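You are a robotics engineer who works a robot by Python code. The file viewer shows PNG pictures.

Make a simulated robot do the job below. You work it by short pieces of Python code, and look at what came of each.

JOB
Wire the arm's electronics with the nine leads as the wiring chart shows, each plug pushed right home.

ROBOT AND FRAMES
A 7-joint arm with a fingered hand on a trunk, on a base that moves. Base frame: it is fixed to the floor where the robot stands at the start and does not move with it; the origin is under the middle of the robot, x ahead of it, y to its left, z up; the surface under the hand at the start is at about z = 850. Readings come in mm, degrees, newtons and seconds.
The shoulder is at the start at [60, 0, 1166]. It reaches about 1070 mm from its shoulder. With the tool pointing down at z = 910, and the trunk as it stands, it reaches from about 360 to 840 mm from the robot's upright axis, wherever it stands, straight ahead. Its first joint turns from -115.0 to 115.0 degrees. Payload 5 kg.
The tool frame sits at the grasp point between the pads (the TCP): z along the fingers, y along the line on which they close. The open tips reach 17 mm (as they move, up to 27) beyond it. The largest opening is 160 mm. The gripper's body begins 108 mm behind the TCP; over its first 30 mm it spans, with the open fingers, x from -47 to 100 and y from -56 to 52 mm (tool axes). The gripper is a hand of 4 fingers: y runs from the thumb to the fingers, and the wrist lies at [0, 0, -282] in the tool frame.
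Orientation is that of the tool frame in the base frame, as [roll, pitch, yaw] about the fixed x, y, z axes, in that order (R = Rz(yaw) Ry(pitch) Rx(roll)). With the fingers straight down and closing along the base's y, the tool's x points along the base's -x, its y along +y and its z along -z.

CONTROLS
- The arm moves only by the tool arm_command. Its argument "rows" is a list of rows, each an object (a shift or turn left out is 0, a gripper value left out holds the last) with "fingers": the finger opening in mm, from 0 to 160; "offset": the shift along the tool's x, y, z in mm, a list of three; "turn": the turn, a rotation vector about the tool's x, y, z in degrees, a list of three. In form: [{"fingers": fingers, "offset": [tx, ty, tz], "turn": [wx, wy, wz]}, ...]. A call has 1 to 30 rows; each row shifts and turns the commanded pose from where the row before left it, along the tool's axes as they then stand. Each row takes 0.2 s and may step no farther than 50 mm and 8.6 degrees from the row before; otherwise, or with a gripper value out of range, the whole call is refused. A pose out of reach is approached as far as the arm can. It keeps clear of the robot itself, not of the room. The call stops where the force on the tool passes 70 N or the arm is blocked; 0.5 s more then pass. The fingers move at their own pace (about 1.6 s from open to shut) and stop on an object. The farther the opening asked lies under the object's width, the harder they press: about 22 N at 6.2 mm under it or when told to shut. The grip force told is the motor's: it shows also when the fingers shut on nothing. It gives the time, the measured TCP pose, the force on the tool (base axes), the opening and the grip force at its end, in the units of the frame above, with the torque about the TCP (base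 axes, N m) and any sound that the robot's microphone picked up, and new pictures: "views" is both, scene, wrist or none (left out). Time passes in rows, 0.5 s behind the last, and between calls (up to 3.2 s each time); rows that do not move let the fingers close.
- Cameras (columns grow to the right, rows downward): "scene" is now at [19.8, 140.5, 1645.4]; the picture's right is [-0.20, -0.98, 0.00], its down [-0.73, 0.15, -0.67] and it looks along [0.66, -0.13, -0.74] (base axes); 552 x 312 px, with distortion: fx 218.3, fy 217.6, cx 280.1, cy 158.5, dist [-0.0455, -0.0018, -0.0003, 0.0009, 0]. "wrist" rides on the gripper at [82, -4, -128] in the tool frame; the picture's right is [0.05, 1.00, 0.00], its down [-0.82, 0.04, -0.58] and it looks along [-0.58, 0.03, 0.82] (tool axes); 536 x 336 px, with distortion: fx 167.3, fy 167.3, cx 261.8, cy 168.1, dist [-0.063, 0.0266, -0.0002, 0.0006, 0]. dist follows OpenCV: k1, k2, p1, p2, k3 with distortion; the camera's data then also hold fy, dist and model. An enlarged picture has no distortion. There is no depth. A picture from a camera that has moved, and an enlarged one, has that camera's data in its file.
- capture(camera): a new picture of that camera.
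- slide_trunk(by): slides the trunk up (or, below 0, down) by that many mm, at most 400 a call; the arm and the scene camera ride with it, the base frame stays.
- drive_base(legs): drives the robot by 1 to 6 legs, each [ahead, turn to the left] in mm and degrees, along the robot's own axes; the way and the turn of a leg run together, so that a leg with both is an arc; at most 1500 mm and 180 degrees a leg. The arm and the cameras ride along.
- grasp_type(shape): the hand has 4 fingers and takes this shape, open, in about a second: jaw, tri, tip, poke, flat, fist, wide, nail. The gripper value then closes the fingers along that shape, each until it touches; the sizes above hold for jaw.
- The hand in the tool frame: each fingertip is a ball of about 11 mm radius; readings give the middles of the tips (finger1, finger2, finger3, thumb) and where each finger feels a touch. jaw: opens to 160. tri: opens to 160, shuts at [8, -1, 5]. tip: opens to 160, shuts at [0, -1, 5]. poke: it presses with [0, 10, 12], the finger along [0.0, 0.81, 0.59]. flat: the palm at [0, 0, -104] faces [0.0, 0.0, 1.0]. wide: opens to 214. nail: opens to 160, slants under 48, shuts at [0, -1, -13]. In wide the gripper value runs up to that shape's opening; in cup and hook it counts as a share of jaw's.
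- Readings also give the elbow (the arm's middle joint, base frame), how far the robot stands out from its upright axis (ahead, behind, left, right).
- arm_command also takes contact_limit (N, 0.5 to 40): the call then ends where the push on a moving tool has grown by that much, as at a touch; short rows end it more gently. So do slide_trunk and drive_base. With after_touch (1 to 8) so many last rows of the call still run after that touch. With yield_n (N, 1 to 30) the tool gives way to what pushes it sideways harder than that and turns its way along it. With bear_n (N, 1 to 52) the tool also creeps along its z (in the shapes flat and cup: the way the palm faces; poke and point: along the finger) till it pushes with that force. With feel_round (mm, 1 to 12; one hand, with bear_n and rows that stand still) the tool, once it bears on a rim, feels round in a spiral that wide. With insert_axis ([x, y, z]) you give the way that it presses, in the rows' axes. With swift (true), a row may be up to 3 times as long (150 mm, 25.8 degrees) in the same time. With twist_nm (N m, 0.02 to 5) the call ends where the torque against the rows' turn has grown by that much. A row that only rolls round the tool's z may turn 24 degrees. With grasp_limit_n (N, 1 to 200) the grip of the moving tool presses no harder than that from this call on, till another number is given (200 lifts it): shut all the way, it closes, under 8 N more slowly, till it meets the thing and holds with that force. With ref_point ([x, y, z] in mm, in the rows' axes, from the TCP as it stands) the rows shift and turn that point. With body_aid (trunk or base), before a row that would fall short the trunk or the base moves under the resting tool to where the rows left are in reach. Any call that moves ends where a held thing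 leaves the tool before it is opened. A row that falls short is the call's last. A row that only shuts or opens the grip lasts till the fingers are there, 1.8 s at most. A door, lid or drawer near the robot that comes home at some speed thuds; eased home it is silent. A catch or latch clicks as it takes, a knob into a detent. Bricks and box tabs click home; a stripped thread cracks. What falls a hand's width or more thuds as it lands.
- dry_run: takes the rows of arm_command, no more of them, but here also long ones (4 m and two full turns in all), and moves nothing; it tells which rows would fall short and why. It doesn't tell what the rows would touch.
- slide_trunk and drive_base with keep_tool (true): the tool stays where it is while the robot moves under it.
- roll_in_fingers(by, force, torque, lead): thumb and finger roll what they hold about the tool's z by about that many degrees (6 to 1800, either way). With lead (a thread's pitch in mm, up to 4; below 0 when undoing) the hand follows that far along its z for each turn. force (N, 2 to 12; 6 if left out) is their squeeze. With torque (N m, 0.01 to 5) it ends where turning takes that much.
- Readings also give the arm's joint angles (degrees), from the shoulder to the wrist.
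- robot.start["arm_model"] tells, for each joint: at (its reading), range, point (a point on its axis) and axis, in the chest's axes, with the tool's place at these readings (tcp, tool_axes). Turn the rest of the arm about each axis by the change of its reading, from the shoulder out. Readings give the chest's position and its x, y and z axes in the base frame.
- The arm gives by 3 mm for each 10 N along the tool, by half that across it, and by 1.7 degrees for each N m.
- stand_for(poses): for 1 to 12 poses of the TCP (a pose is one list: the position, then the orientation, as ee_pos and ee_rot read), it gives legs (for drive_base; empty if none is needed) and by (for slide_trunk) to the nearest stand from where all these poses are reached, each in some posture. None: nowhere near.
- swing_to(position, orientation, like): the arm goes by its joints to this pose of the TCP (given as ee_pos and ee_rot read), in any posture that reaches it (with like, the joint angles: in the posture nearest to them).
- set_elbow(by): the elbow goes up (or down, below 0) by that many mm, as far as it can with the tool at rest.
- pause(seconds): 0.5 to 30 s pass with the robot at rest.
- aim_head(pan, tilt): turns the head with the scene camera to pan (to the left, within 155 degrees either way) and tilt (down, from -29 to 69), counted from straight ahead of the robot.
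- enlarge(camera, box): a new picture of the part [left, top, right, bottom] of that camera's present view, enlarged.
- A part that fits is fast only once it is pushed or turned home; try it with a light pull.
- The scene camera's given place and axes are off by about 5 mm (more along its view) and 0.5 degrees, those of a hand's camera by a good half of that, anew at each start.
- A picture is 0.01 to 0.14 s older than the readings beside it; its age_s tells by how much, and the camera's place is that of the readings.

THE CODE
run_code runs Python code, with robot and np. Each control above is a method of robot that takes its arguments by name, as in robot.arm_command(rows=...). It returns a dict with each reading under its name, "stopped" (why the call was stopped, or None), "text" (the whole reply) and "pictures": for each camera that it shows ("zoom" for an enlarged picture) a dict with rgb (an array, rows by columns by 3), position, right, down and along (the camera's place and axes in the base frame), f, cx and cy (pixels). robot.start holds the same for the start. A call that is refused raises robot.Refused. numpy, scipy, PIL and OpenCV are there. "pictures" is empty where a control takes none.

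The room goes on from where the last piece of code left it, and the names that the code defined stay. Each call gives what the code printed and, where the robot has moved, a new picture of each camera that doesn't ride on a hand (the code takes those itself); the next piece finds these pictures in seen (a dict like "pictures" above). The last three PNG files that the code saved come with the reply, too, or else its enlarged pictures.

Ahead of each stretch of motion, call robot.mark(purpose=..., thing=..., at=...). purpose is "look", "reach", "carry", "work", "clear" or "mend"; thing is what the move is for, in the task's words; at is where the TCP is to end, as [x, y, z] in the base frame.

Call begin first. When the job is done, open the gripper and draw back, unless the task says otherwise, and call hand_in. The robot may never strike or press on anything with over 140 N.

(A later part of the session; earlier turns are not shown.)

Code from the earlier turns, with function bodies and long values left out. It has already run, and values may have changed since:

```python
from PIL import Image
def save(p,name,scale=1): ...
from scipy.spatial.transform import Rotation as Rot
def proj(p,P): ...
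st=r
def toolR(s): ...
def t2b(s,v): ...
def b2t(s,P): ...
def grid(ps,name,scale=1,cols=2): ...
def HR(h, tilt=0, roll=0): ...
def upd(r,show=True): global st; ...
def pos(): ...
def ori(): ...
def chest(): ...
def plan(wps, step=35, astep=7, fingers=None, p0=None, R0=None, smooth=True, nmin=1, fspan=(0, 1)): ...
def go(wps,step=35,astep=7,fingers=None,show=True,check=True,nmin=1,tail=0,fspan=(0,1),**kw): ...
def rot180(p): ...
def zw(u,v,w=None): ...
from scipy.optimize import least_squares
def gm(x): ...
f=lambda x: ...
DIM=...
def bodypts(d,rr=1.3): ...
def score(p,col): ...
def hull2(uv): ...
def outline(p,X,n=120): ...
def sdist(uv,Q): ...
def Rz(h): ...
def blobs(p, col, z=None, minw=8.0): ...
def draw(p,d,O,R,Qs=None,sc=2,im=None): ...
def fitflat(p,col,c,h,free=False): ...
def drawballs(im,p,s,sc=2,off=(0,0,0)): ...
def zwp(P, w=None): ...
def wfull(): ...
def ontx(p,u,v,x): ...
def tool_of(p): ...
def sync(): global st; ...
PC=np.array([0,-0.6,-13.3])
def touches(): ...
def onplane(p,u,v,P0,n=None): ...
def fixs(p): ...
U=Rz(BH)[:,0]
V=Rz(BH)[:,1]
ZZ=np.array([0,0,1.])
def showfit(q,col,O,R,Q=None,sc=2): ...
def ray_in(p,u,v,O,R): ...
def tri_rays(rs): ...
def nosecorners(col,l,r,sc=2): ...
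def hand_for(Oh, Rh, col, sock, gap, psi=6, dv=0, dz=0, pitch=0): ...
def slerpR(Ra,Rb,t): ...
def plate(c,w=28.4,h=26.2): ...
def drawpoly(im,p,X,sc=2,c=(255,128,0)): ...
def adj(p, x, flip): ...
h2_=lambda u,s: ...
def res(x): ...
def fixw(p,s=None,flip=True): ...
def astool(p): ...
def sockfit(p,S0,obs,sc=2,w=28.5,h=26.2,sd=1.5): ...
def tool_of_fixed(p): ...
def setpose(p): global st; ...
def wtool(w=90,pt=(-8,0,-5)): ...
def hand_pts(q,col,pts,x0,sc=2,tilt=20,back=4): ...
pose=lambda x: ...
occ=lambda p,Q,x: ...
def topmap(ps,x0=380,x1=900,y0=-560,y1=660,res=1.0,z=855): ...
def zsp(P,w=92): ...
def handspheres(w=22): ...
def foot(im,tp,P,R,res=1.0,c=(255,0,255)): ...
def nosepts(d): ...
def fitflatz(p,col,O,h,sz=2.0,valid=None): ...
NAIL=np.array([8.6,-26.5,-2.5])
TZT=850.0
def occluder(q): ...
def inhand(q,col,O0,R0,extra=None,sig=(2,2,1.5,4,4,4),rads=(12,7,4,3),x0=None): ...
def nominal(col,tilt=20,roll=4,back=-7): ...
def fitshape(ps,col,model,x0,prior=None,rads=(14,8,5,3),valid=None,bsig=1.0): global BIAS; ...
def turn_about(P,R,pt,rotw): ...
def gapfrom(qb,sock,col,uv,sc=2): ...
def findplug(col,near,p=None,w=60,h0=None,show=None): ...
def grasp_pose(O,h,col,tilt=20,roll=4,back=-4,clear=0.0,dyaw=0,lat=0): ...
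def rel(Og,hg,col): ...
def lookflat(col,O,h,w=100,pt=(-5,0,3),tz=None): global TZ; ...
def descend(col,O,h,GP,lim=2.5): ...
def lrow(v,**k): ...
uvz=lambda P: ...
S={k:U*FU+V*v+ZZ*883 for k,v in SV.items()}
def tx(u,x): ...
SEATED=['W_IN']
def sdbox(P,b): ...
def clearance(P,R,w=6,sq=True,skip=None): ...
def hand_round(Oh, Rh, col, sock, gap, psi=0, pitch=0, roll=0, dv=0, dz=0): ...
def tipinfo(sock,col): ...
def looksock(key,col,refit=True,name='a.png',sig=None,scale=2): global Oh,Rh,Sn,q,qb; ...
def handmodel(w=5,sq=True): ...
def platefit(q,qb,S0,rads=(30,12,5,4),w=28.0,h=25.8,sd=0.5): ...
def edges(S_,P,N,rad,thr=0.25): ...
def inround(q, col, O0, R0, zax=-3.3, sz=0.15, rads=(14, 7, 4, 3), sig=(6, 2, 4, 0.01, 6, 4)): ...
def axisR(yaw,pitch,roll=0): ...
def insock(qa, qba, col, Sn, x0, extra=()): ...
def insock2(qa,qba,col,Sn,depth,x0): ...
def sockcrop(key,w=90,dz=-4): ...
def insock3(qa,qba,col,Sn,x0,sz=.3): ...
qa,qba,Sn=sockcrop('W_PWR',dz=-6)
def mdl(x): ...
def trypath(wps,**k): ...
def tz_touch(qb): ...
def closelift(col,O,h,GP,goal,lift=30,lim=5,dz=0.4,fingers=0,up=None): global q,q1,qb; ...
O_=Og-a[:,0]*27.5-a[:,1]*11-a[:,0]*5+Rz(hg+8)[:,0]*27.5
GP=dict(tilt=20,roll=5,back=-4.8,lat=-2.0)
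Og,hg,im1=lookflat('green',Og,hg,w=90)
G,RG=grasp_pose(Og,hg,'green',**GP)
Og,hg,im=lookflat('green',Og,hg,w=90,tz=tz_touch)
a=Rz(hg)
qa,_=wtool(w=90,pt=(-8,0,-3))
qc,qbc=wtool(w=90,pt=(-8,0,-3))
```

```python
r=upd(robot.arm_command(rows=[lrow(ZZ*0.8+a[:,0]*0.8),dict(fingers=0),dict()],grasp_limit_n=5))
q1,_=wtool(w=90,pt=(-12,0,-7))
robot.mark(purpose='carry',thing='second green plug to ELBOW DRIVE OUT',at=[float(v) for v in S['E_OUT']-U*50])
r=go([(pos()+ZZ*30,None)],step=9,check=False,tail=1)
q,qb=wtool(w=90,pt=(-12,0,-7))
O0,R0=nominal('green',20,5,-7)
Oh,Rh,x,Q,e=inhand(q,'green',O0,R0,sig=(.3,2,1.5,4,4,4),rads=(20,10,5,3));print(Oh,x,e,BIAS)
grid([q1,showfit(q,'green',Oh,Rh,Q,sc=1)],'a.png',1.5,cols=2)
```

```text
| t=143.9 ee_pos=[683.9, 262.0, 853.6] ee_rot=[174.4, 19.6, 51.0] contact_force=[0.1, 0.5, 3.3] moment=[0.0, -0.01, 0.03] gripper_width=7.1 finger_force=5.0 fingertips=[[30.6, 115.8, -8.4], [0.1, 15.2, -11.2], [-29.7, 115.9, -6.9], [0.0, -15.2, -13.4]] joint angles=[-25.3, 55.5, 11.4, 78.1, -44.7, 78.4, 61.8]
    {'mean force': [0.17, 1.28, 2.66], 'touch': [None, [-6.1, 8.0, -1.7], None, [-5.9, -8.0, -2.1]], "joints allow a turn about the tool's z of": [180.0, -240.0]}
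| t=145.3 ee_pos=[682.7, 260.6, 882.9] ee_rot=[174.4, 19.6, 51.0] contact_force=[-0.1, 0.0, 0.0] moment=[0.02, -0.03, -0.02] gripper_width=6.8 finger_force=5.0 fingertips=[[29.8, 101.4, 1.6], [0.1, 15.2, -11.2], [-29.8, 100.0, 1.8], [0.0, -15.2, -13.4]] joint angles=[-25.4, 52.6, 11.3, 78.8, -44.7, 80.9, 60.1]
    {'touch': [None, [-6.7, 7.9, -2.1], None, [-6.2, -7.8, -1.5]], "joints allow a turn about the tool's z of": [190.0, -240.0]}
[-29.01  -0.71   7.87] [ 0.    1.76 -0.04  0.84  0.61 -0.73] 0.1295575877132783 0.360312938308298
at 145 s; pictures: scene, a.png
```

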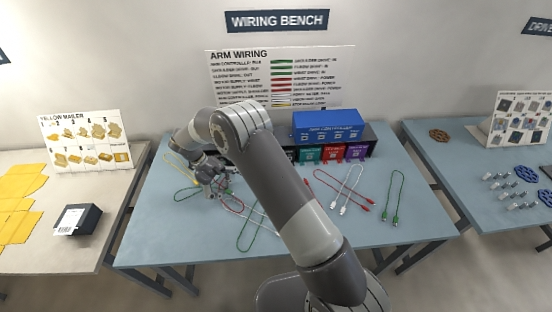

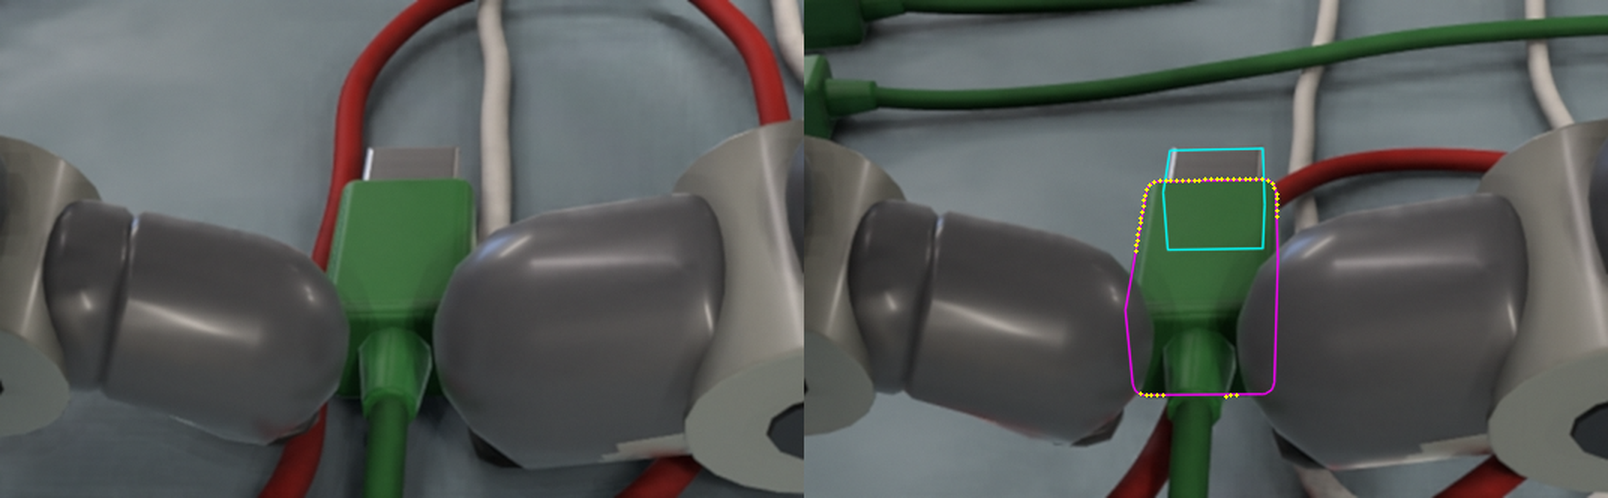

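```python
def pathclear(wps,w=7,sq=True,**k):
    rows,poses=plan(wps,**k);worst={}
    for p_,R_ in poses:
        for k_,v in clearance(p_,R_,w=w,sq=sq).items(): worst[k_]=min(v,worst.get(k_,99))
    return worst
O0,R0=nominal('green',20,5,-6.2)
Oh,Rh,x,Q,e=inhand(q,'green',O0,R0,sig=(.1,2,1.5,4,4,4),rads=(20,10,5,3))
for psi in(3,5,6): print(psi,clearance(*hand_for(Oh,Rh,'green',S['E_OUT'],-16,psi=psi),w=7))
P1,R1=hand_for(Oh,Rh,'green',S['E_OUT'],15,psi=3)
wps=[(np.array([690,225,905.]),slerpR(ori(),R1,0.4)),(P1-U*45+ZZ*20-V*8,slerpR(ori(),R1,0.92)),(P1-U*10,R1),(P1,R1)]
print(pathclear(wps,step=20,astep=7))
r=go(wps,step=20,astep=7,tail=3,grasp_limit_n=4)
tp_=looksock('E_OUT','green')
```

```text
3 {'F-:box': -3.0, 'F-:W_PWR': 1.3}
5 {'F-:box': 0.7, 'F-:W_PWR': 1.4}
6 {'F-:box': 2.5, 'F-:W_PWR': 1.5}
{'F-:W_PWR': 4.0}
| t=150.0 ee_pos=[778.1, 213.7, 879.1] ee_rot=[175.3, 20.7, 175.8] contact_force=[-0.7, 0.0, -0.5] moment=[0.01, 0.01, 0.01] gripper_width=6.3 finger_force=4.2 fingertips=[[30.9, 103.8, -0.7], [0.1, 15.2, -11.2], [-30.2, 104.1, -1.4], [0.0, -15.2, -13.4]] joint angles=[-0.2, 43.6, 27.0, 103.6, -65.9, 28.9, -25.1]
    {'mean force': [-0.33, 0.07, 0.16], 'touch': [None, [-5.5, 7.6, -2.2], None, [-5.5, -7.4, -0.7]], "joints allow a turn about the tool's z of": [310.0, -150.0]}
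in-hand change [-0.  -0.1 -0.2 -0.6  0.8 -0.6] e 0.14 bias 0.8
socket [808.9 294.9 882.8] 61 0.03
tip u,v,z [-13.8   2.   -1.1] yaw,pitch,roll [ 2.3  0.9 -0.2] F [-0.7 -0.1 -0.5]
at 150 s; pictures: scene, a.png
```

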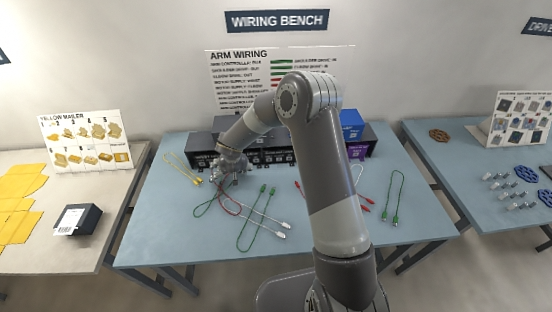

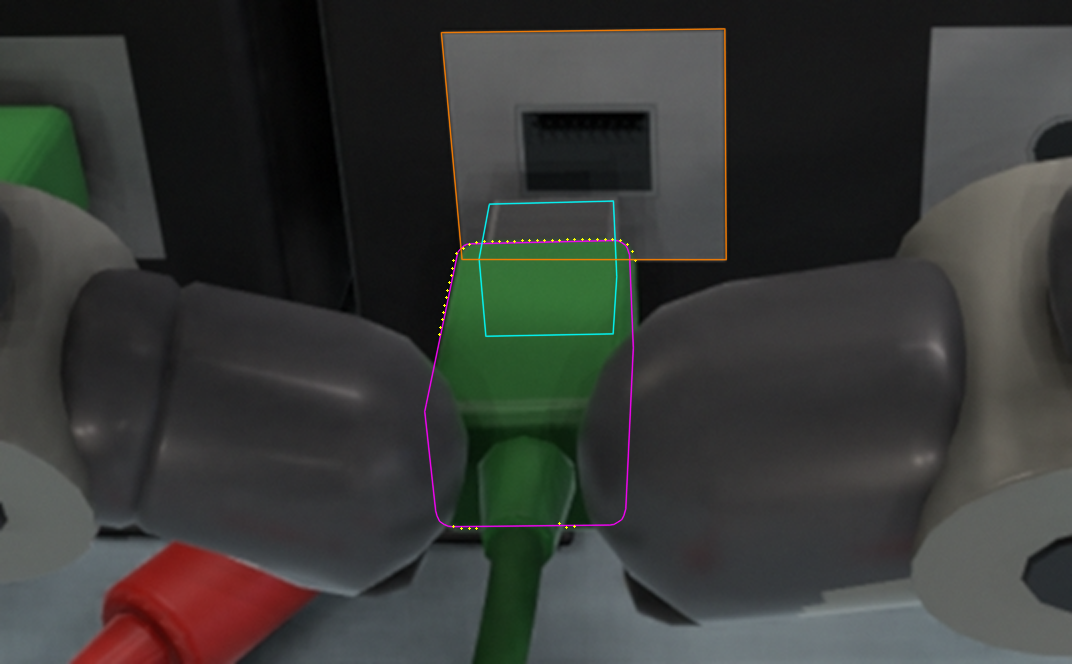

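```python
def handyaw(R): y=R[:,1];return np.degrees(np.arctan2(-(y@U),y@V))
def closein(key,col,gap=5,psi=3,dz=-0.3,**at):
    P2,R2=(hand_round if DIM[col]['round'] else hand_for)(Oh,Rh,col,Sn,gap,psi=psi,dz=dz,**at)
    robot.mark(purpose='work',thing=f'{col} plug home into {key}',at=[float(v) for v in P2+U*(gap+DIM[col]['n'])])
    go([(P2-U*3,R2),(P2,R2)],step=3,astep=2,tail=2,check=False)
    return looksock(key,col)
def pushin(key,col,tp_,psi_end=5.5,lim=22,over=9,dz=-0.2,dvl=-0.8):
    d=DIM[col];n=d['n'];p0=pos();R=ori();rear_t=Oh-Rh[:,0]*d['L']
    Pa=p0+U*max(-tp_[0]-1.5,0.5)-V*tp_[1]+ZZ*(dz-tp_[2])
    Rb=Rz(psi_end-handyaw(R))@R;zr=(Pa+R@rear_t)[2]*0.3+(Sn[2]+dz)*0.7
    Pb=Sn-U*(d['L']+n*0.35);Pb[2]=zr;Pb=Pb-Rb@rear_t
    Pc=Pb+U*(n*0.35+over)+V*dvl
    r=go([(Pa,R),(Pb,Rb),(Pc,Rb)],step=1.5,astep=0.8,contact_limit=lim,check=False)
    return r
def seatcheck(key,col,name='a.png',scale=2):
    global Sn
    qa,qba,Sn=sockcrop(key,dz=-8);d=DIM[col];B=bodypts(d)
    mdl=lambda x:(B-[x[0],0,0])@axisR(x[1],x[2],x[4]).T+Sn+V*x[3]
    x,Qs,e=fitshape([qba],col,mdl,[1,0,0,0,0],prior=lambda x:[x[2]/.5,x[3]/.5,x[1]/4,x[4]/2],rads=(24,12,6,3),valid=occluder(qa),bsig=.3)
    print('seat: gap %.1f yaw %.1f pitch %.1f dv %.1f roll %.1f'%tuple(x),'e',round(e,2),len(Qs[0]))
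    R=axisR(x[1],x[2],x[4]);im=showfit(qba,col,Sn+V*x[3]-R[:,0]*x[0],R,Qs[0],sc=scale);Image.fromarray(im).save(name);return x
tp_=closein('E_OUT','green')
if abs(tp_[1])<2 and abs(tp_[2])<2:
    r=pushin('E_OUT','green',tp_);seatcheck('E_OUT','green','b.png')
```

```text
| t=151.5 ee_pos=[787.5, 208.4, 881.4] ee_rot=[175.4, 21.6, 176.7] contact_force=[-0.2, 0.0, -0.3] moment=[0.06, -0.02, 0.05] gripper_width=6.3 finger_force=4.0 fingertips=[[30.9, 103.8, -0.7], [0.1, 15.2, -11.2], [-30.2, 104.1, -1.4], [0.0, -15.2, -13.4]] joint angles=[0.3, 43.9, 26.7, 103.2, -66.5, 28.1, -26.0]
    {'mean force': [-0.28, 0.19, 0.2], 'touch': [None, [-6.2, 7.8, -1.4], None, [-6.1, -8.2, -1.3]], "joints allow a turn about the tool's z of": [310.0, -150.0]}
in-hand change [-0.  -0.4 -0.1 -0.5  0.1 -1.6] e 0.16 bias 0.6
socket [808.9 295.5 884.7] 59 0.04
tip u,v,z [-5.4 -2.1  0.1] yaw,pitch,roll [ 1.8  0.  -0.8] F [-0.2 -0.  -0.3]
at 152 s; pictures: scene, a.png
```

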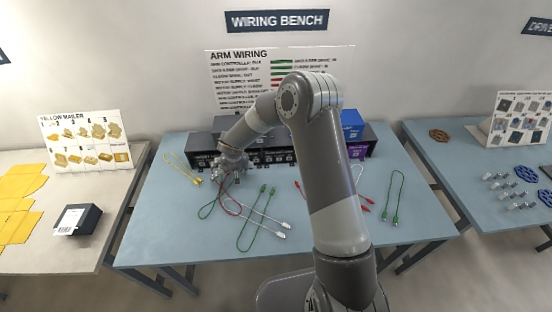

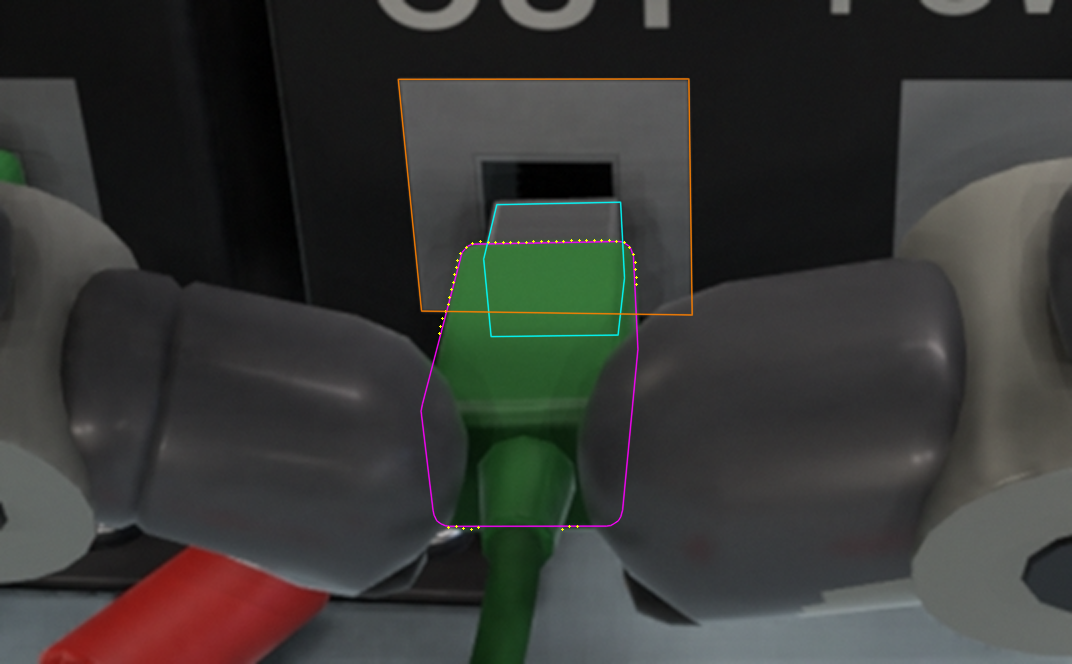

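```python
tp_[1]=-1.7
r=pushin('E_OUT','green',tp_);seatcheck('E_OUT','green','b.png')
```

```text
| t=156.0 ee_pos=[809.8, 211.7, 879.4] ee_rot=[175.2, 21.5, 177.9] contact_force=[-13.2, 2.5, 2.5] moment=[0.05, -0.15, 0.21] gripper_width=8.5 finger_force=4.5 fingertips=[[30.9, 103.8, -0.7], [-0.8, 16.1, -11.6], [-30.4, 105.2, -1.4], [-0.6, -15.6, -14.3]] joint angles=[2.7, 47.1, 29.7, 98.5, -66.4, 31.0, -31.5]
    {'touch': [None, [-3.6, 9.6, -8.1], [-27.3, 106.3, 8.0], [-6.1, -7.5, -4.5]], "joints allow a turn about the tool's z of": [310.0, -140.0], 'heard': 'snap'}
socket [808.7 296.6 884.3] 42 0.06
seat: gap 1.0 yaw -3.5 pitch -0.8 dv 0.5 roll 0.6 e 0.37 41
at 156 s; pictures: scene, b.png
```

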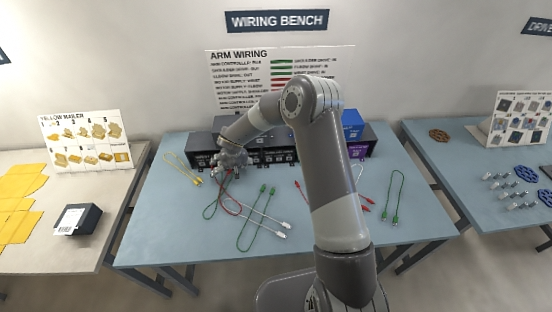

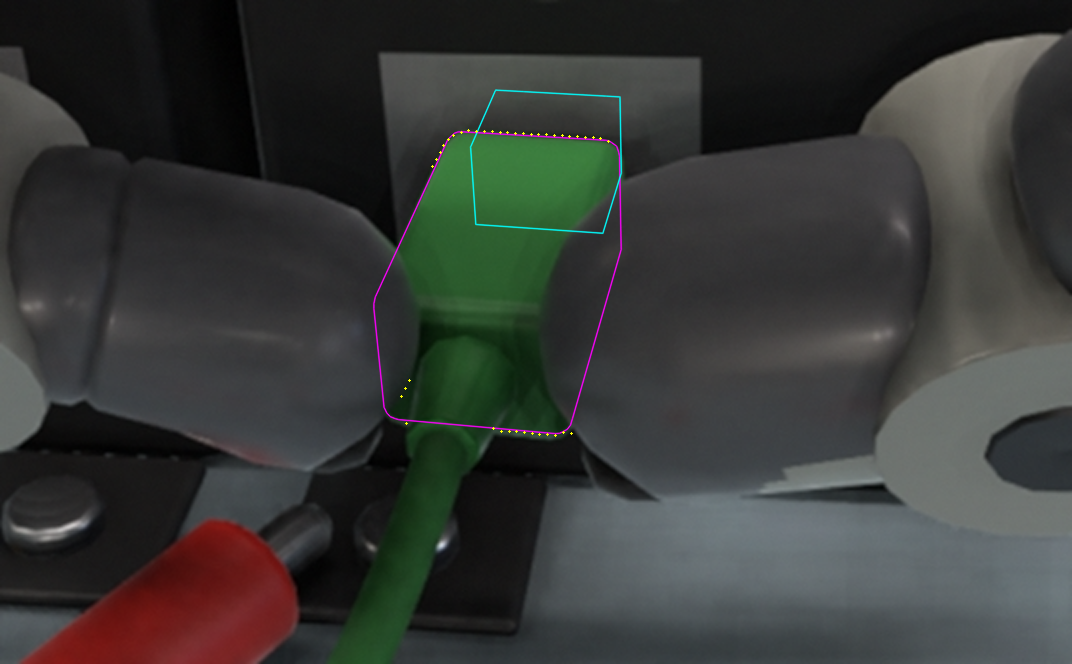

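```python
def release(key,col,back=None,opening=21,away=None,Rend=None,tail=1):
    if key not in SEATED: SEATED.append(key)
    F=-np.dot(st['contact_force'],U);back=0.55*F+3 if back is None else back
    robot.mark(purpose='clear',thing=f'{col} plug seated in {key}',at=[float(v) for v in pos()-U*55+ZZ*38])
    r=go([(pos()-U*back,None)],step=3.5,check=False,show=False);print('pull %.1f N'%np.dot(r['contact_force'],U),r.get('heard'))
    upd(robot.arm_command(rows=[dict(fingers=opening)]),False)
    p0=pos();return go([(p0-U*12+ZZ*12,None),(p0-U*45+ZZ*38 if away is None else away,Rend)],step=16,check=False,tail=tail)
release('E_OUT','green')
seatcheck('E_OUT','green','b.png',1)
sc_=robot.capture(camera='scene')['pictures']['scene']
m,tp=topmap([zsp([640,-250,850],200),zsp([640,250,850],200)],res=1.0)
Image.fromarray(m).save('a.png')
```

```text
pull 0.6 N None
| t=159.6 ee_pos=[759.5, 214.8, 918.2] ee_rot=[175.3, 21.4, 177.5] contact_force=[-0.4, 0.3, 0.2] moment=[-0.02, -0.03, 0.04] gripper_width=19.5 finger_force=0.0 fingertips=[[30.7, 124.4, -14.6], [0.2, 20.3, -11.9], [-30.2, 123.5, -15.3], [-0.3, -23.3, -13.7]] joint angles=[2.7, 38.1, 30.8, 108.0, -65.0, 30.1, -27.1]
    {"joints allow a turn about the tool's z of": [310.0, -150.0]}
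socket [808.8 295.5 883.7] 43 0.1
seat: gap 1.3 yaw -1.7 pitch -0.7 dv -0.2 roll 0.8 e 0.36 81
at 160 s; pictures: scene, b.png, a.png
```

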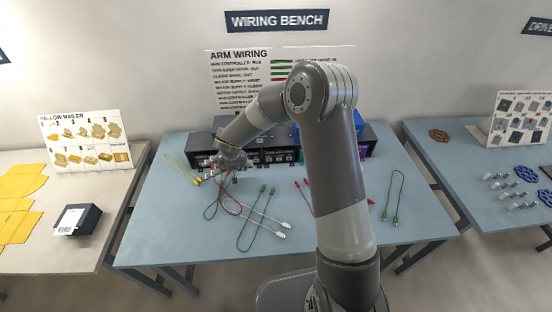

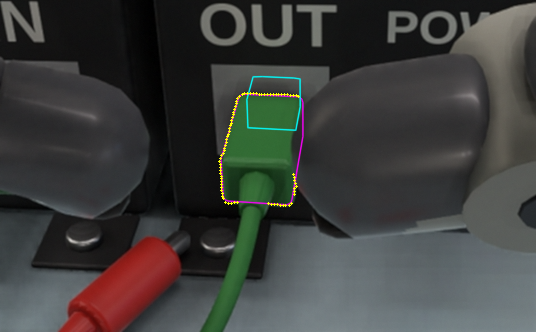

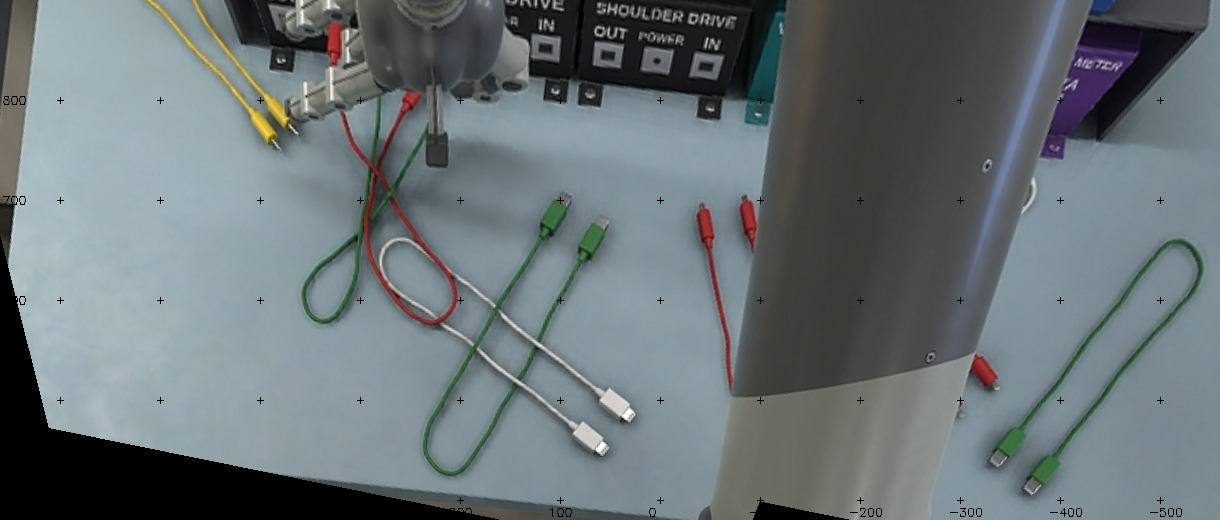

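```python
SOFF=np.array([-2.0,-2.5,0])
def topick(col,O,h,GP,what,via=None,opening=21,hover=17):
    G,RG=grasp_pose(O,h,col,clear=hover,**GP)
    robot.mark(purpose='reach',thing=what,at=[float(v) for v in G-ZZ*hover])
    wps=(via or [])+[(G+ZZ*16,RG),(G,RG)]
    pc=pathclear(wps,w=opening,sq=False,step=30,astep=8)
    if pc: print('path',pc)
    assert min([9]+list(pc.values()))>0
    r=go(wps,step=30,astep=8,fingers=opening if abs(st['gripper_width']-opening)>3 else None,tail=3);assert r is not None
    return lookflat(col,O,h,w=110)
def rel(Og,hg,col):
    c=t2b(st,PC+ori().T@np.array([0,0,-8.]))-Og;a=Rz(hg);return np.round([c@a[:,0]+DIM[col]['L'],c@a[:,1],t2b(st,NAIL)[2]-TZT],1)
def grasp_pose(O,h,col,tilt=20,roll=4,back=-4,clear=0.0,dyaw=0,lat=0):
    R=HR(h+dyaw,tilt,roll);c=O+Rz(h)[:,0]*(-(DIM[col]['L']-back))+Rz(h)[:,1]*lat
    cc=PC+R.T@np.array([0,0,-8.]);p=c-R@cc;p[2]=TZT+clear-(R@NAIL)[2]
    return p,R
Og,hg,p=findplug('green',[662,67],h0=-30)
GP=dict(tilt=21,roll=4.5,back=-4.3)
Og,hg,im1=topick('green',Og+SOFF,hg,GP,'first plug of the green lead for SHOULDER DRIVE OUT')
r=descend('green',Og,hg,GP,lim=3)
Og,hg,im2=lookflat('green',Og,hg,w=90,tz=tz_touch)
grid([im1,im2],'a.png',1.5)
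```

```text
plug [670.14  61.74 855.4 ] -30.4 0.24
| t=161.8 ee_pos=[644.5, 74.3, 871.0] ee_rot=[175.3, 20.9, 147.6] contact_force=[-0.4, -0.2, -0.3] moment=[-0.02, -0.02, -0.03] gripper_width=19.5 finger_force=0.1 fingertips=[[30.7, 124.4, -14.6], [0.2, 20.3, -11.9], [-30.2, 123.5, -15.3], [-0.3, -23.3, -13.7]] joint angles=[-8.2, 28.6, 8.5, 131.5, -87.7, 18.6, 32.0]
    {'mean force': [0.48, -0.33, -0.32], "joints allow a turn about the tool's z of": [290.0, -200.0]}
plug [666.31  58.36 855.4 ] -30.5 e 0.23 bias -0.4 back,lat,nailh [-3.3  1.  16.7]
| t=164.1 ee_pos=[642.4, 74.7, 853.1] ee_rot=[175.4, 20.6, 148.1] contact_force=[0.7, -0.2, 0.7] moment=[0.0, -0.01, -0.04] gripper_width=19.6 finger_force=0.0 fingertips=[[30.7, 124.4, -14.6], [0.2, 20.3, -11.9], [-30.2, 123.5, -15.3], [-0.3, -23.3, -13.7]] joint angles=[-9.5, 31.3, 6.9, 131.1, -94.6, 17.5, 39.4]
    {'touch': [None, None, None, [8.1, -18.0, -2.2]], "joints allow a turn about the tool's z of": [190.0, -210.0]}
[None, None, None, array([626.2,  63.5, 851. ])]
plug [666.66  59.05 855.11] -30.4 e 0.24 bias -0.3 back,lat,nailh [-4.4  0.1 -0.8]
at 164 s; pictures: scene, a.png
```

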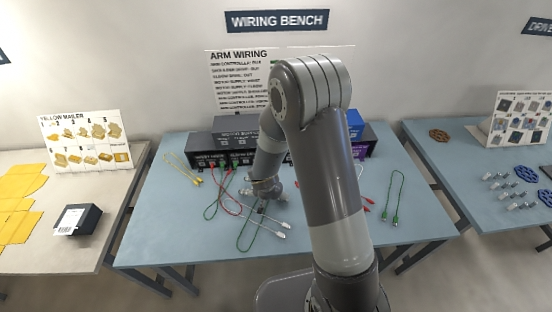

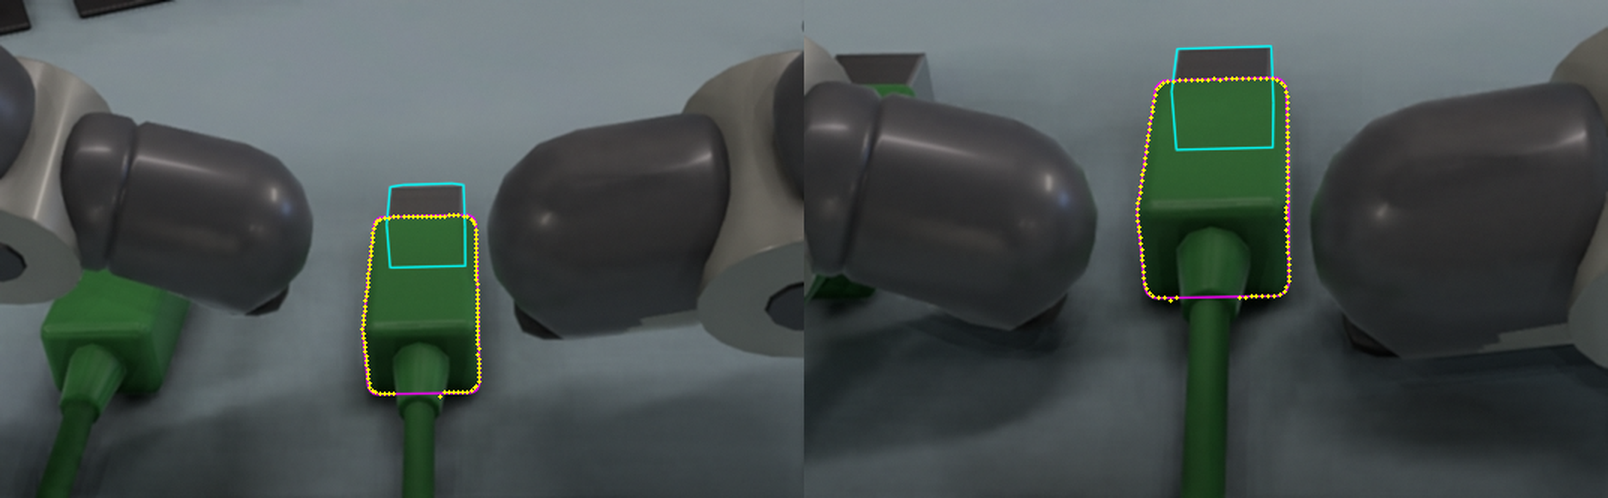

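```python
def heldfit(col,GP,back=-6.2):
    global Oh,Rh
    O0,R0=nominal(col,GP['tilt'],GP['roll'],back)
    Oh,Rh,x,Q,e=inhand(q,col,O0,R0,sig=(.1,2,1.5,4,4,3),rads=(20,10,5,3));print('held',Oh,x.round(1),round(e,2),round(BIAS,1),len(Q));return showfit(q,col,Oh,Rh,Q,sc=1),x,e
def tostand(key,col,via=None,gap=15,psi=3,**at):
    P1,R1=(hand_round if DIM[col]['round'] else hand_for)(Oh,Rh,col,S[key],gap,psi=psi,**at)
    wps=(via(P1,R1) if via else [])+[(P1-U*35+ZZ*14,R1),(P1-U*10,R1),(P1,R1)]
    pc=pathclear(wps,step=22,astep=7);print('path',pc);assert min([9]+list(pc.values()))>-1
    r=go(wps,step=22,astep=7,tail=3);assert r is not None
    return looksock(key,col)
closelift('green',Og,hg,GP,'S_OUT',lim=4.2)
im,x,e=heldfit('green',GP);grid([q1,im],'b.png',1.5)
assert 5<st['gripper_width']<10 and np.abs(x[3:]).max()<9
tp_=tostand('S_OUT','green')
```

```text
| t=165.6 ee_pos=[644.0, 75.1, 853.9] ee_rot=[175.1, 20.5, 148.0] contact_force=[-0.3, 0.2, 1.8] moment=[0.26, -0.09, 0.08] gripper_width=10.2 finger_force=3.1 fingertips=[[30.0, 116.6, -7.9], [-0.1, 14.8, -12.2], [-29.5, 112.9, -6.1], [0.0, -17.8, -14.4]] joint angles=[-9.4, 31.2, 6.9, 131.1, -95.0, 17.3, 39.8]
    {'mean force': [-0.12, 0.29, 0.61], 'touch': [[34.2, 116.1, 1.5], [-6.2, 8.7, -3.5], None, [-4.8, -7.2, -3.0]], "joints allow a turn about the tool's z of": [190.0, -210.0]}
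| t=167.0 ee_pos=[644.1, 73.7, 881.2] ee_rot=[175.4, 20.6, 148.1] contact_force=[0.5, -0.4, -0.1] moment=[-0.02, -0.02, -0.02] gripper_width=8.7 finger_force=3.1 fingertips=[[29.9, 108.7, -4.1], [-0.1, 14.8, -12.2], [-29.9, 110.1, -2.8], [0.0, -17.8, -14.4]] joint angles=[-6.5, 27.0, 10.1, 131.6, -81.8, 19.2, 25.0]
    {'touch': [None, [-5.8, 7.6, -2.7], None, [-5.5, -7.6, -2.5]], "joints allow a turn about the tool's z of": [290.0, -200.0]}
held [-28.03  -0.79   7.74] [0.  1.6 0.2 1.5 1.6 0.8] 0.15 0.0 54
path {}
| t=169.3 ee_pos=[760.7, 56.5, 881.5] ee_rot=[176.7, 22.7, 175.0] contact_force=[0.7, -0.3, 0.4] moment=[-0.01, -0.02, 0.01] gripper_width=8.8 finger_force=2.9 fingertips=[[30.1, 110.3, -3.6], [-0.1, 14.8, -12.2], [-29.8, 110.4, -3.7], [0.0, -17.8, -14.4]] joint angles=[13.1, 37.0, 22.5, 115.7, -70.5, 16.3, -24.3]
    {'mean force': [-0.06, -0.07, -0.28], 'touch': [None, [-6.1, 7.8, -3.1], None, [-4.3, -7.3, -1.6]], "joints allow a turn about the tool's z of": [330.0, -150.0]}
in-hand change [-0.  -0.  -0.3 -0.2  1.2 -2. ] e 0.18 bias 0.7
socket [807.8 139.1 884.3] 61 0.1
tip u,v,z [-15.1   0.2   0.1] yaw,pitch,roll [ 1.1  0.9 -0.1] F [ 0.7 -0.2  0.4]
at 169 s; pictures: scene, b.png, a.png
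```

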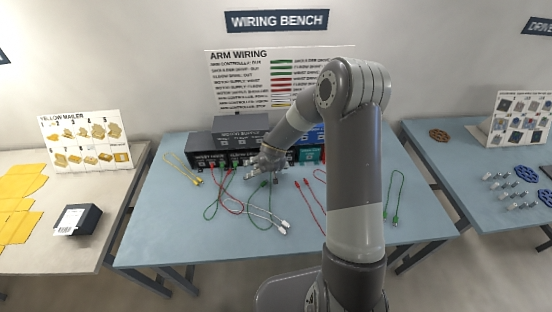

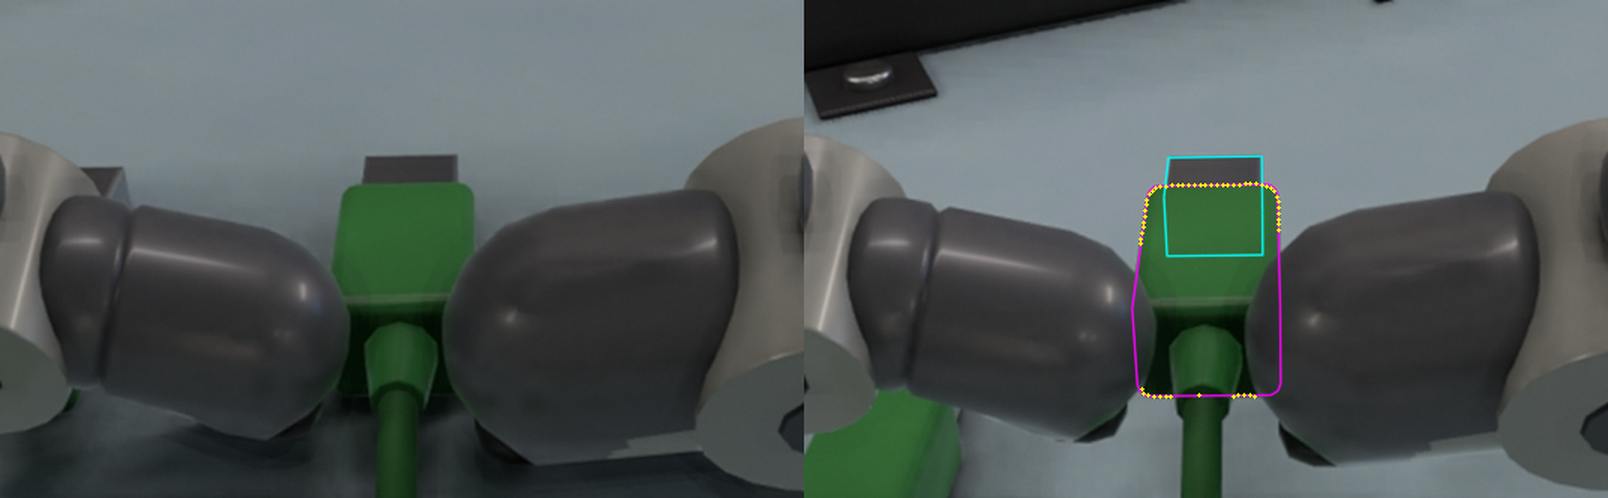

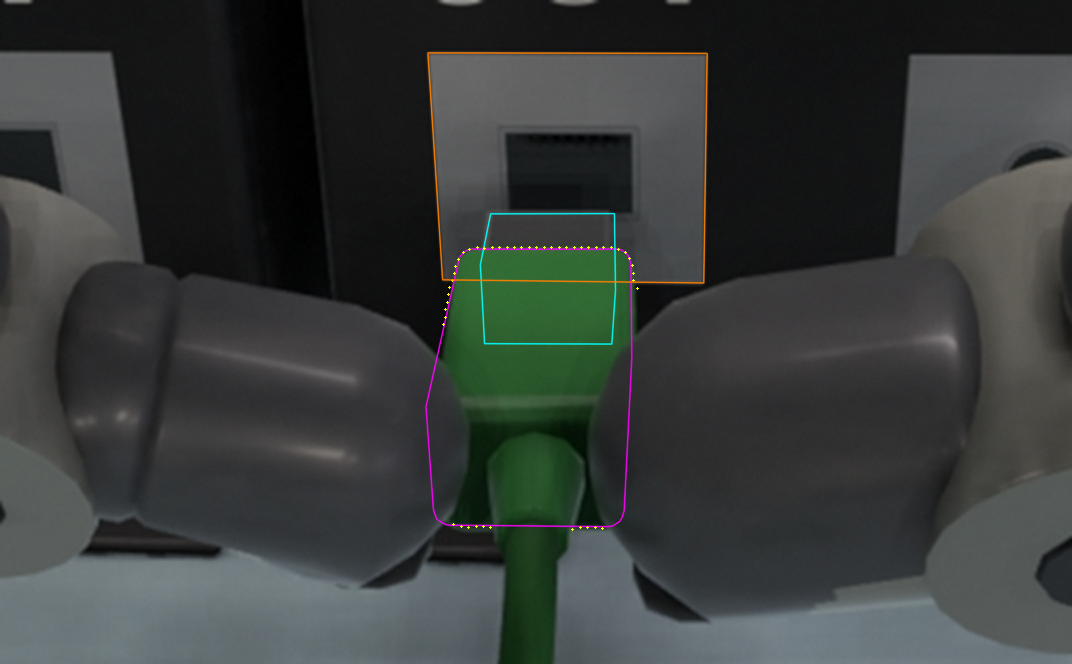

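```python
def inhand(q,col,O0,R0,extra=None,sig=(2,2,1.5,4,4,4),rads=(12,7,4,3),x0=None,ry=None):
    B=bodypts(DIM[col]);sig=np.array(sig,float);L=DIM[col]['L']
    pose=lambda x:(O0+R0@x[:3],R0@Rot.from_euler('xyz',x[3:],degrees=True).as_matrix())
    def prior(x):
        r=[x/sig*0.7];O,R=pose(x)
        if ry is not None: r.append([((O-R[:,0]*L)[1]-ry[0])/ry[1]])
        if extra:
            for X,uv,wt in extra: r.append(wt*(proj(q,O+R@np.array(X,float))-uv))
        return np.concatenate(r)
    x0=np.zeros(6) if x0 is None else np.array(x0,float)
    if extra: x0=least_squares(prior,x0).x
    x,Qs,e=fitshape([q],col,lambda x:B@pose(x)[1].T+pose(x)[0],x0,prior=prior,rads=rads,valid=occluder(q))
    return (*pose(x),x,Qs[0],e)
def gapcentre(q):
    # sideways place of the gap between the two nails, from the fingertip readings and touches
    t=st.get('touch') or [None]*4
    if t[1] is not None and t[3] is not None: return (t[1][1]+t[3][1])/2-0.9
    return (st['fingertips'][1][1]+st['fingertips'][3][1])/2+0.5
def looksock(key,col,refit=True,name='a.png',sig=None,scale=2):
    global Oh,Rh,q,qb,Sn
    q,qb=wtool(w=90,pt=tuple((b2t(st,S[key])+Oh-Rh[:,0]*14)/2));Q=None
    if refit:
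        sig=sig or ((.1,2,2.5,.01,6,4) if DIM[col]['round'] else (.1,1,1.5,2,4,3))
        Oh,Rh,x,Q,e=inhand(q,col,Oh,Rh,sig=sig,rads=(14,7,4,3),ry=((Oh-Rh[:,0]*DIM[col]['L'])[1],0.08));print('in-hand change',x.round(1),'e',round(e,2),'bias',round(BIAS,1),len(Q))
    Sn,n,e=platefit(q,qb,S[key]);print('socket',uvz(Sn),n,round(e,2));assert n>12 and np.linalg.norm(Sn-S[key])<9
    im=showfit(q,col,Oh,Rh,Q,sc=scale);drawpoly(im,qb,plate(Sn,28,25.8),sc=scale);Image.fromarray(im).save(name)
    return tipinfo(Sn,col)
for k in S:
    if k not in SEATED: S[k]=S[k]-V*2.0-U*0.5+ZZ*0.7
O0,R0=nominal('green',GP['tilt'],GP['roll'],-6.2)
Oh,Rh,x,Q,e=inhand(q,'green',Oh,Rh,sig=(.1,2,1.5,4,4,4),ry=(-1.15,0.08));print(x)
tp_=closein('S_OUT','green')
if abs(tp_[1])<2.3 and abs(tp_[2])<2.3:
    r=pushin('S_OUT','green',tp_);seatcheck('S_OUT','green','b.png',1)
```

```text
[-0.    0.22 -0.07  1.35  0.31  2.62]
| t=170.7 ee_pos=[769.6, 55.9, 880.2] ee_rot=[178.2, 23.7, 175.1] contact_force=[-0.1, 0.7, -0.5] moment=[0.0, -0.03, -0.01] gripper_width=8.8 finger_force=2.9 fingertips=[[29.5, 111.1, -3.7], [-0.1, 14.8, -12.2], [-29.8, 110.4, -3.7], [0.0, -17.8, -14.4]] joint angles=[10.0, 37.4, 19.7, 114.4, -72.6, 16.7, -21.3]
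    {'mean force': [-0.54, 0.06, -0.23], 'touch': [None, [-6.2, 7.8, -3.0], None, [-5.6, -8.3, -2.0]], "joints allow a turn about the tool's z of": [330.0, -150.0]}
in-hand change [-0.  -0.1 -0.1 -0.  -0.  -0.1] e 0.11 bias 1.1 51
socket [808.  138.3 883.9] 58 0.07
tip u,v,z [-5.3  0.3 -0.8] yaw,pitch,roll [ 3.1  0.2 -0.2] F [-0.2  0.7 -0.5]
| t=175.3 ee_pos=[796.3, 55.1, 880.3] ee_rot=[178.1, 23.8, 178.9] contact_force=[-10.0, -0.6, 0.3] moment=[-0.05, -0.13, 0.42] gripper_width=10.0 finger_force=4.0 fingertips=[[30.1, 105.1, 0.2], [-0.1, 14.8, -12.2], [-30.4, 105.4, -0.4], [-0.4, -18.1, -13.0]] joint angles=[15.3, 40.7, 25.2, 109.8, -69.0, 19.3, -33.4]
    {'touch': [None, [1.3, 8.3, -10.7], [-38.2, 103.7, 2.5], [-3.8, -9.3, -5.1]], "joints allow a turn about the tool's z of": [330.0, -140.0]}
socket [808.9 139.2 884.6] 36 0.11
seat: gap 4.5 yaw 1.0 pitch -0.5 dv 0.3 roll 1.8 e 0.3 53
at 175 s; pictures: scene, a.png, b.png
```

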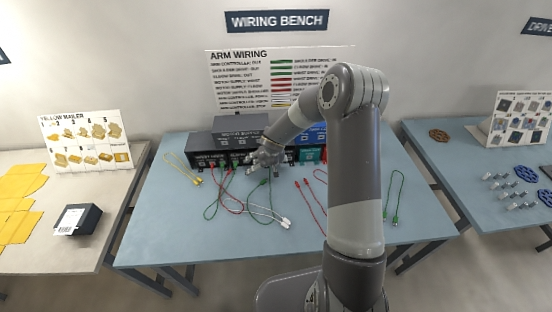

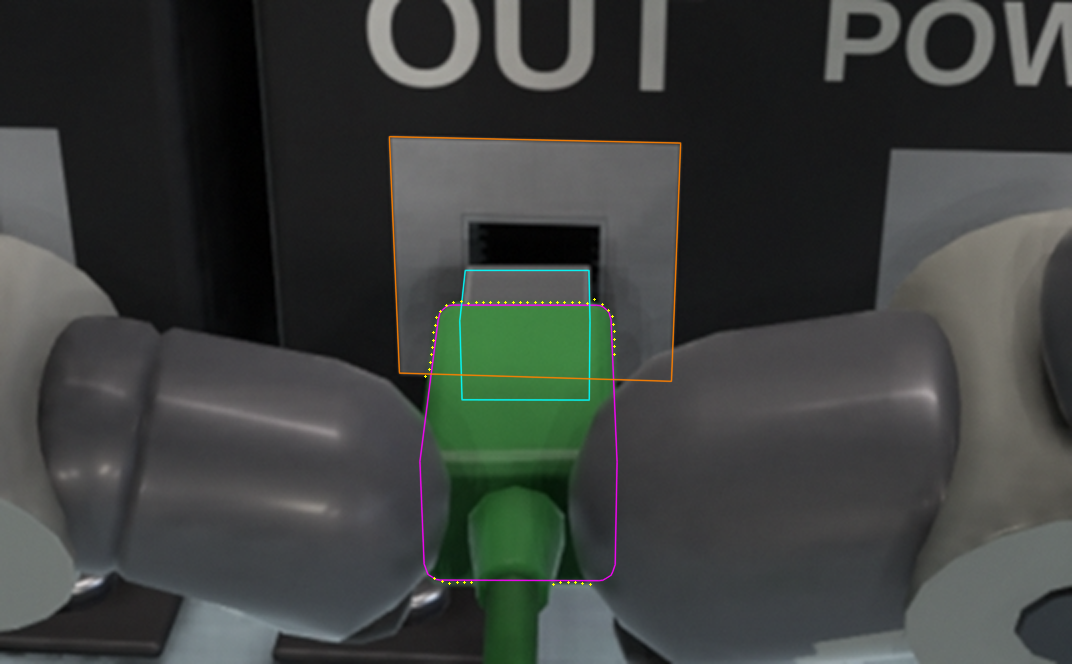

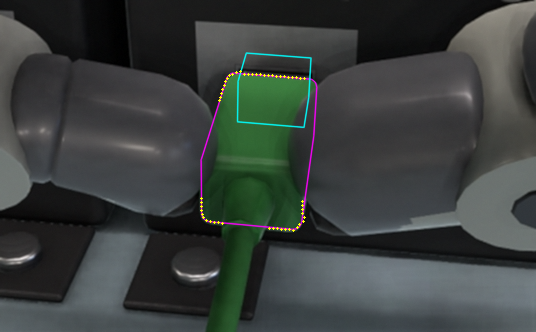

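```python
names=[k for k,v in globals().items() if callable(v) and getattr(v,'__module__',None) in (None,'__main__','builtins') and hasattr(v,'__code__')]
print(len(names))
print(pos(),ori())
print(st.get('text'))
```

```text
117
HR (h, tilt=0, roll=0)
Rm (rpy)
Rz (h)
adj (p, x, flip)
astool (p)
axisR (yaw, pitch, roll=0)
b2t (s, P)
blobs (p, col, z=None, minw=8.0)
bodypts (d, rr=1.3)
chest ()
clearance (P, R, w=6, sq=True, skip=None)
closein (key, col, gap=5, psi=3, dz=-0.3, **at)
closelift (col, O, h, GP, goal, lift=30, lim=5, dz=0.4, fingers=0, up=None)
descend (col, O, h, GP, lim=2.5)
draw (p, d, O, R, Qs=None, sc=2, im=None)
drawarm (p, q, **k)
drawballs (im, p, s, sc=2, off=(0, 0, 0))
drawpoly (im, p, X, sc=2, c=(255, 128, 0))
edges (S_, P, N, rad, thr=0.25)
f (x)
findplug (col, near, p=None, w=60, h0=None, show=None)
fitflat (p, col, c, h, free=False)
fitflatz (p, col, O, h, sz=2.0, valid=None)
fitshape (ps, col, model, x0, prior=None, rads=(14, 8, 5, 3), valid=None, bsig=1.0)
fixs (p)
fixw (p, s=None, flip=True)
fk (q, chest=(0.9, 0.8, 1167.3), CA=array([[1., 0., 0.],
       [0., 1., 0.],
       [0., 0., 1.]]))
foot (im, tp, P, R, res=1.0, c=(255, 0, 255))
gapcentre (q)
gapfrom (qb, sock, col, uv, sc=2)
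gm (x)
grasp_pose (O, h, col, tilt=20, roll=4, back=-4, clear=0.0, dyaw=0, lat=0)
grid (ps, name, scale=1, cols=2)
h2_ (u, s)
hand_for (Oh, Rh, col, sock, gap, psi=6, dv=0, dz=0, pitch=0)
hand_pts (q, col, pts, x0, sc=2, tilt=20, back=4)
hand_round (Oh, Rh, col, sock, gap, psi=0, pitch=0, roll=0, dv=0, dz=0)
handmodel (w=5, sq=True)
handspheres (w=22)
handyaw (R)
heldfit (col, GP, back=-6.2)
hull2 (uv)
ik (p, R, q0, chest=(0.9, 0.8, 1167.3), CA=array([[1., 0., 0.],
       [0., 1., 0.],
       [0., 0., 1.]]), it=60)
inhand (q, col, O0, R0, extra=None, sig=(2, 2, 1.5, 4, 4, 4), rads=(12, 7, 4, 3), x0=None, ry=None)
inround (q, col, O0, R0, zax=-3.3, sz=0.15, rads=(14, 7, 4, 3), sig=(6, 2, 4, 0.01, 6, 4))
insock (qa, qba, col, Sn, x0, extra=())
insock2 (qa, qba, col, Sn, depth, x0)
insock3 (qa, qba, col, Sn, x0, sz=0.3)
lookflat (col, O, h, w=100, pt=(-5, 0, 3), tz=None)
looksock (key, col, refit=True, name='a.png', sig=None, scale=2)
lrow (v, **k)
mdl (x)
nominal (col, tilt=20, roll=4, back=-7)
nosecorners (col, l, r, sc=2)
nosepts (d)
occ (p, Q, x)
occluder (q)
onplane (p, u, v, P0, n=None)
ontx (p, u, v, x)
onx (p, u, v, x)
onz (p, u, v, z=850)
ori ()
outline (p, X, n=120)
path_ik (q0, p1, R1, n=15, **k)
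pathclear (wps, w=7, sq=True, **k)
plan (wps, step=35, astep=7, fingers=None, p0=None, R0=None, smooth=True, nmin=1, fspan=(0, 1))
plate (c, w=28.4, h=26.2)
platefit (q, qb, S0, rads=(30, 12, 5, 4), w=28.0, h=25.8, sd=0.5)
pos ()
pose (x)
proj (p, P)
pushin (key, col, tp_, psi_end=5.5, lim=22, over=9, dz=-0.2, dvl=-0.8)
ray (p, u, v)
ray_in (p, u, v, O, R)
rel (Og, hg, col)
release (key, col, back=None, opening=21, away=None, Rend=None, tail=1)
res (x)
rot180 (p)
rows_to (p0, R0, p1, R1, n=1)
rpy (R)
save (p, name, scale=1)
score (p, col)
sdbox (P, b)
sdist (uv, Q)
seatcheck (key, col, name='a.png', scale=2)
setpose (p)
showfit (q, col, O, R, Q=None, sc=2)
slerpR (Ra, Rb, t)
sockcrop (key, w=90, dz=-4)
sockfit (p, S0, obs, sc=2, w=28.5, h=26.2, sd=1.5)
sync ()
t2b (s, v)
tipinfo (sock, col)
toolR (s)
tool_of (p)
tool_of_fixed (p)
topick (col, O, h, GP, what, via=None, opening=21, hover=17)
topmap (ps, x0=380, x1=900, y0=-560, y1=660, res=1.0, z=855)
tostand (key, col, via=None, gap=15, psi=3, **at)
touches ()
tp (P)
tri (*obs)
tri_rays (rs)
trypath (wps, **k)
turn_about (P, R, pt, rotw)
tx (u, x)
tz_touch (qb)
upd (r, show=True)
uvz (P)
wfull ()
wtool (w=90, pt=(-8, 0, -5))
zoom (cam, box, name, scale=2)
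zs (cam, u, v, w=None)
zsp (P, w=92)
zw (u, v, w=None)
zwp (P, w=None)
[796.17  55.1  880.97] [[-0.91  0.01  0.41]
 [ 0.02  1.    0.03]
 [-0.41  0.03 -0.91]]
t: 175.3
ee_pos: [796.3, 55.1, 880.3]
ee_rot: [178.1, 23.8, 178.9]
contact_force: [-10.0, -0.6, 0.3]
moment: [-0.05, -0.13, 0.42]
gripper_width: 10.0
finger_force: 4.0
shape: nail
fingertips: [[30.1, 105.1, 0.2], [-0.1, 14.8, -12.2], [-30.4, 105.4, -0.4], [-0.4, -18.1, -13.0]]
touch: [-, [1.3, 8.3, -10.7], [-38.2, 103.7, 2.5], [-3.8, -9.3, -5.1]]
joint angles: [15.3, 40.7, 25.2, 109.8, -69.0, 19.3, -33.4]
elbow: [441.2, -57.4, 1438.4]
joints allow a turn about the tool's z of: [330.0, -140.0]
trunk travel left (down, up): [-776.0, 214.0]
robot x, y, heading: [108.5, 1.5, 0.1]
stands out: [727.0, 302.0, 345.0, 345.0]
chest position: [109.8, 0.2, 1167.1]
chest axes: [[1.0, 0.001, 0.0007], [-0.001, 1.0, -0.0001], [-0.0007, 0.0001, 1.0]]
head pan, tilt: [-11.5, 47.7]
at 175 s; pictures: none, as the robot has not moved
```

```python
qa,qba,Sn=sockcrop('S_OUT',w=110,dz=-6)
wf=wfull()
save(qa,'a.png',2)
save(wf,'b.png',2)
sc_=fixs(robot.capture(camera='scene')['pictures']['scene']);save(sc_,'c.png',2)
print(uvz(pos()),handyaw(ori()),[None if t is None else uvz(t) for t in touches()],[uvz(t2b(st,t)) for t in st['fingertips']])
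```

```text
socket [808.7 139.1 884.7] 36 0.11
[785.6 140.8 881. ] 5.904268293822034 [None, array([779.2, 148.2, 890.5]), array([810.7, 247.2, 897.4]), array([787.9, 131.5, 886.9])] [array([747.4, 242.8, 871.8]), array([779.2, 154.6, 892.6]), array([802.2, 248. , 896.9]), array([782.6, 121.9, 892.4])]
at 175 s; pictures: a.png, b.png, c.png
```

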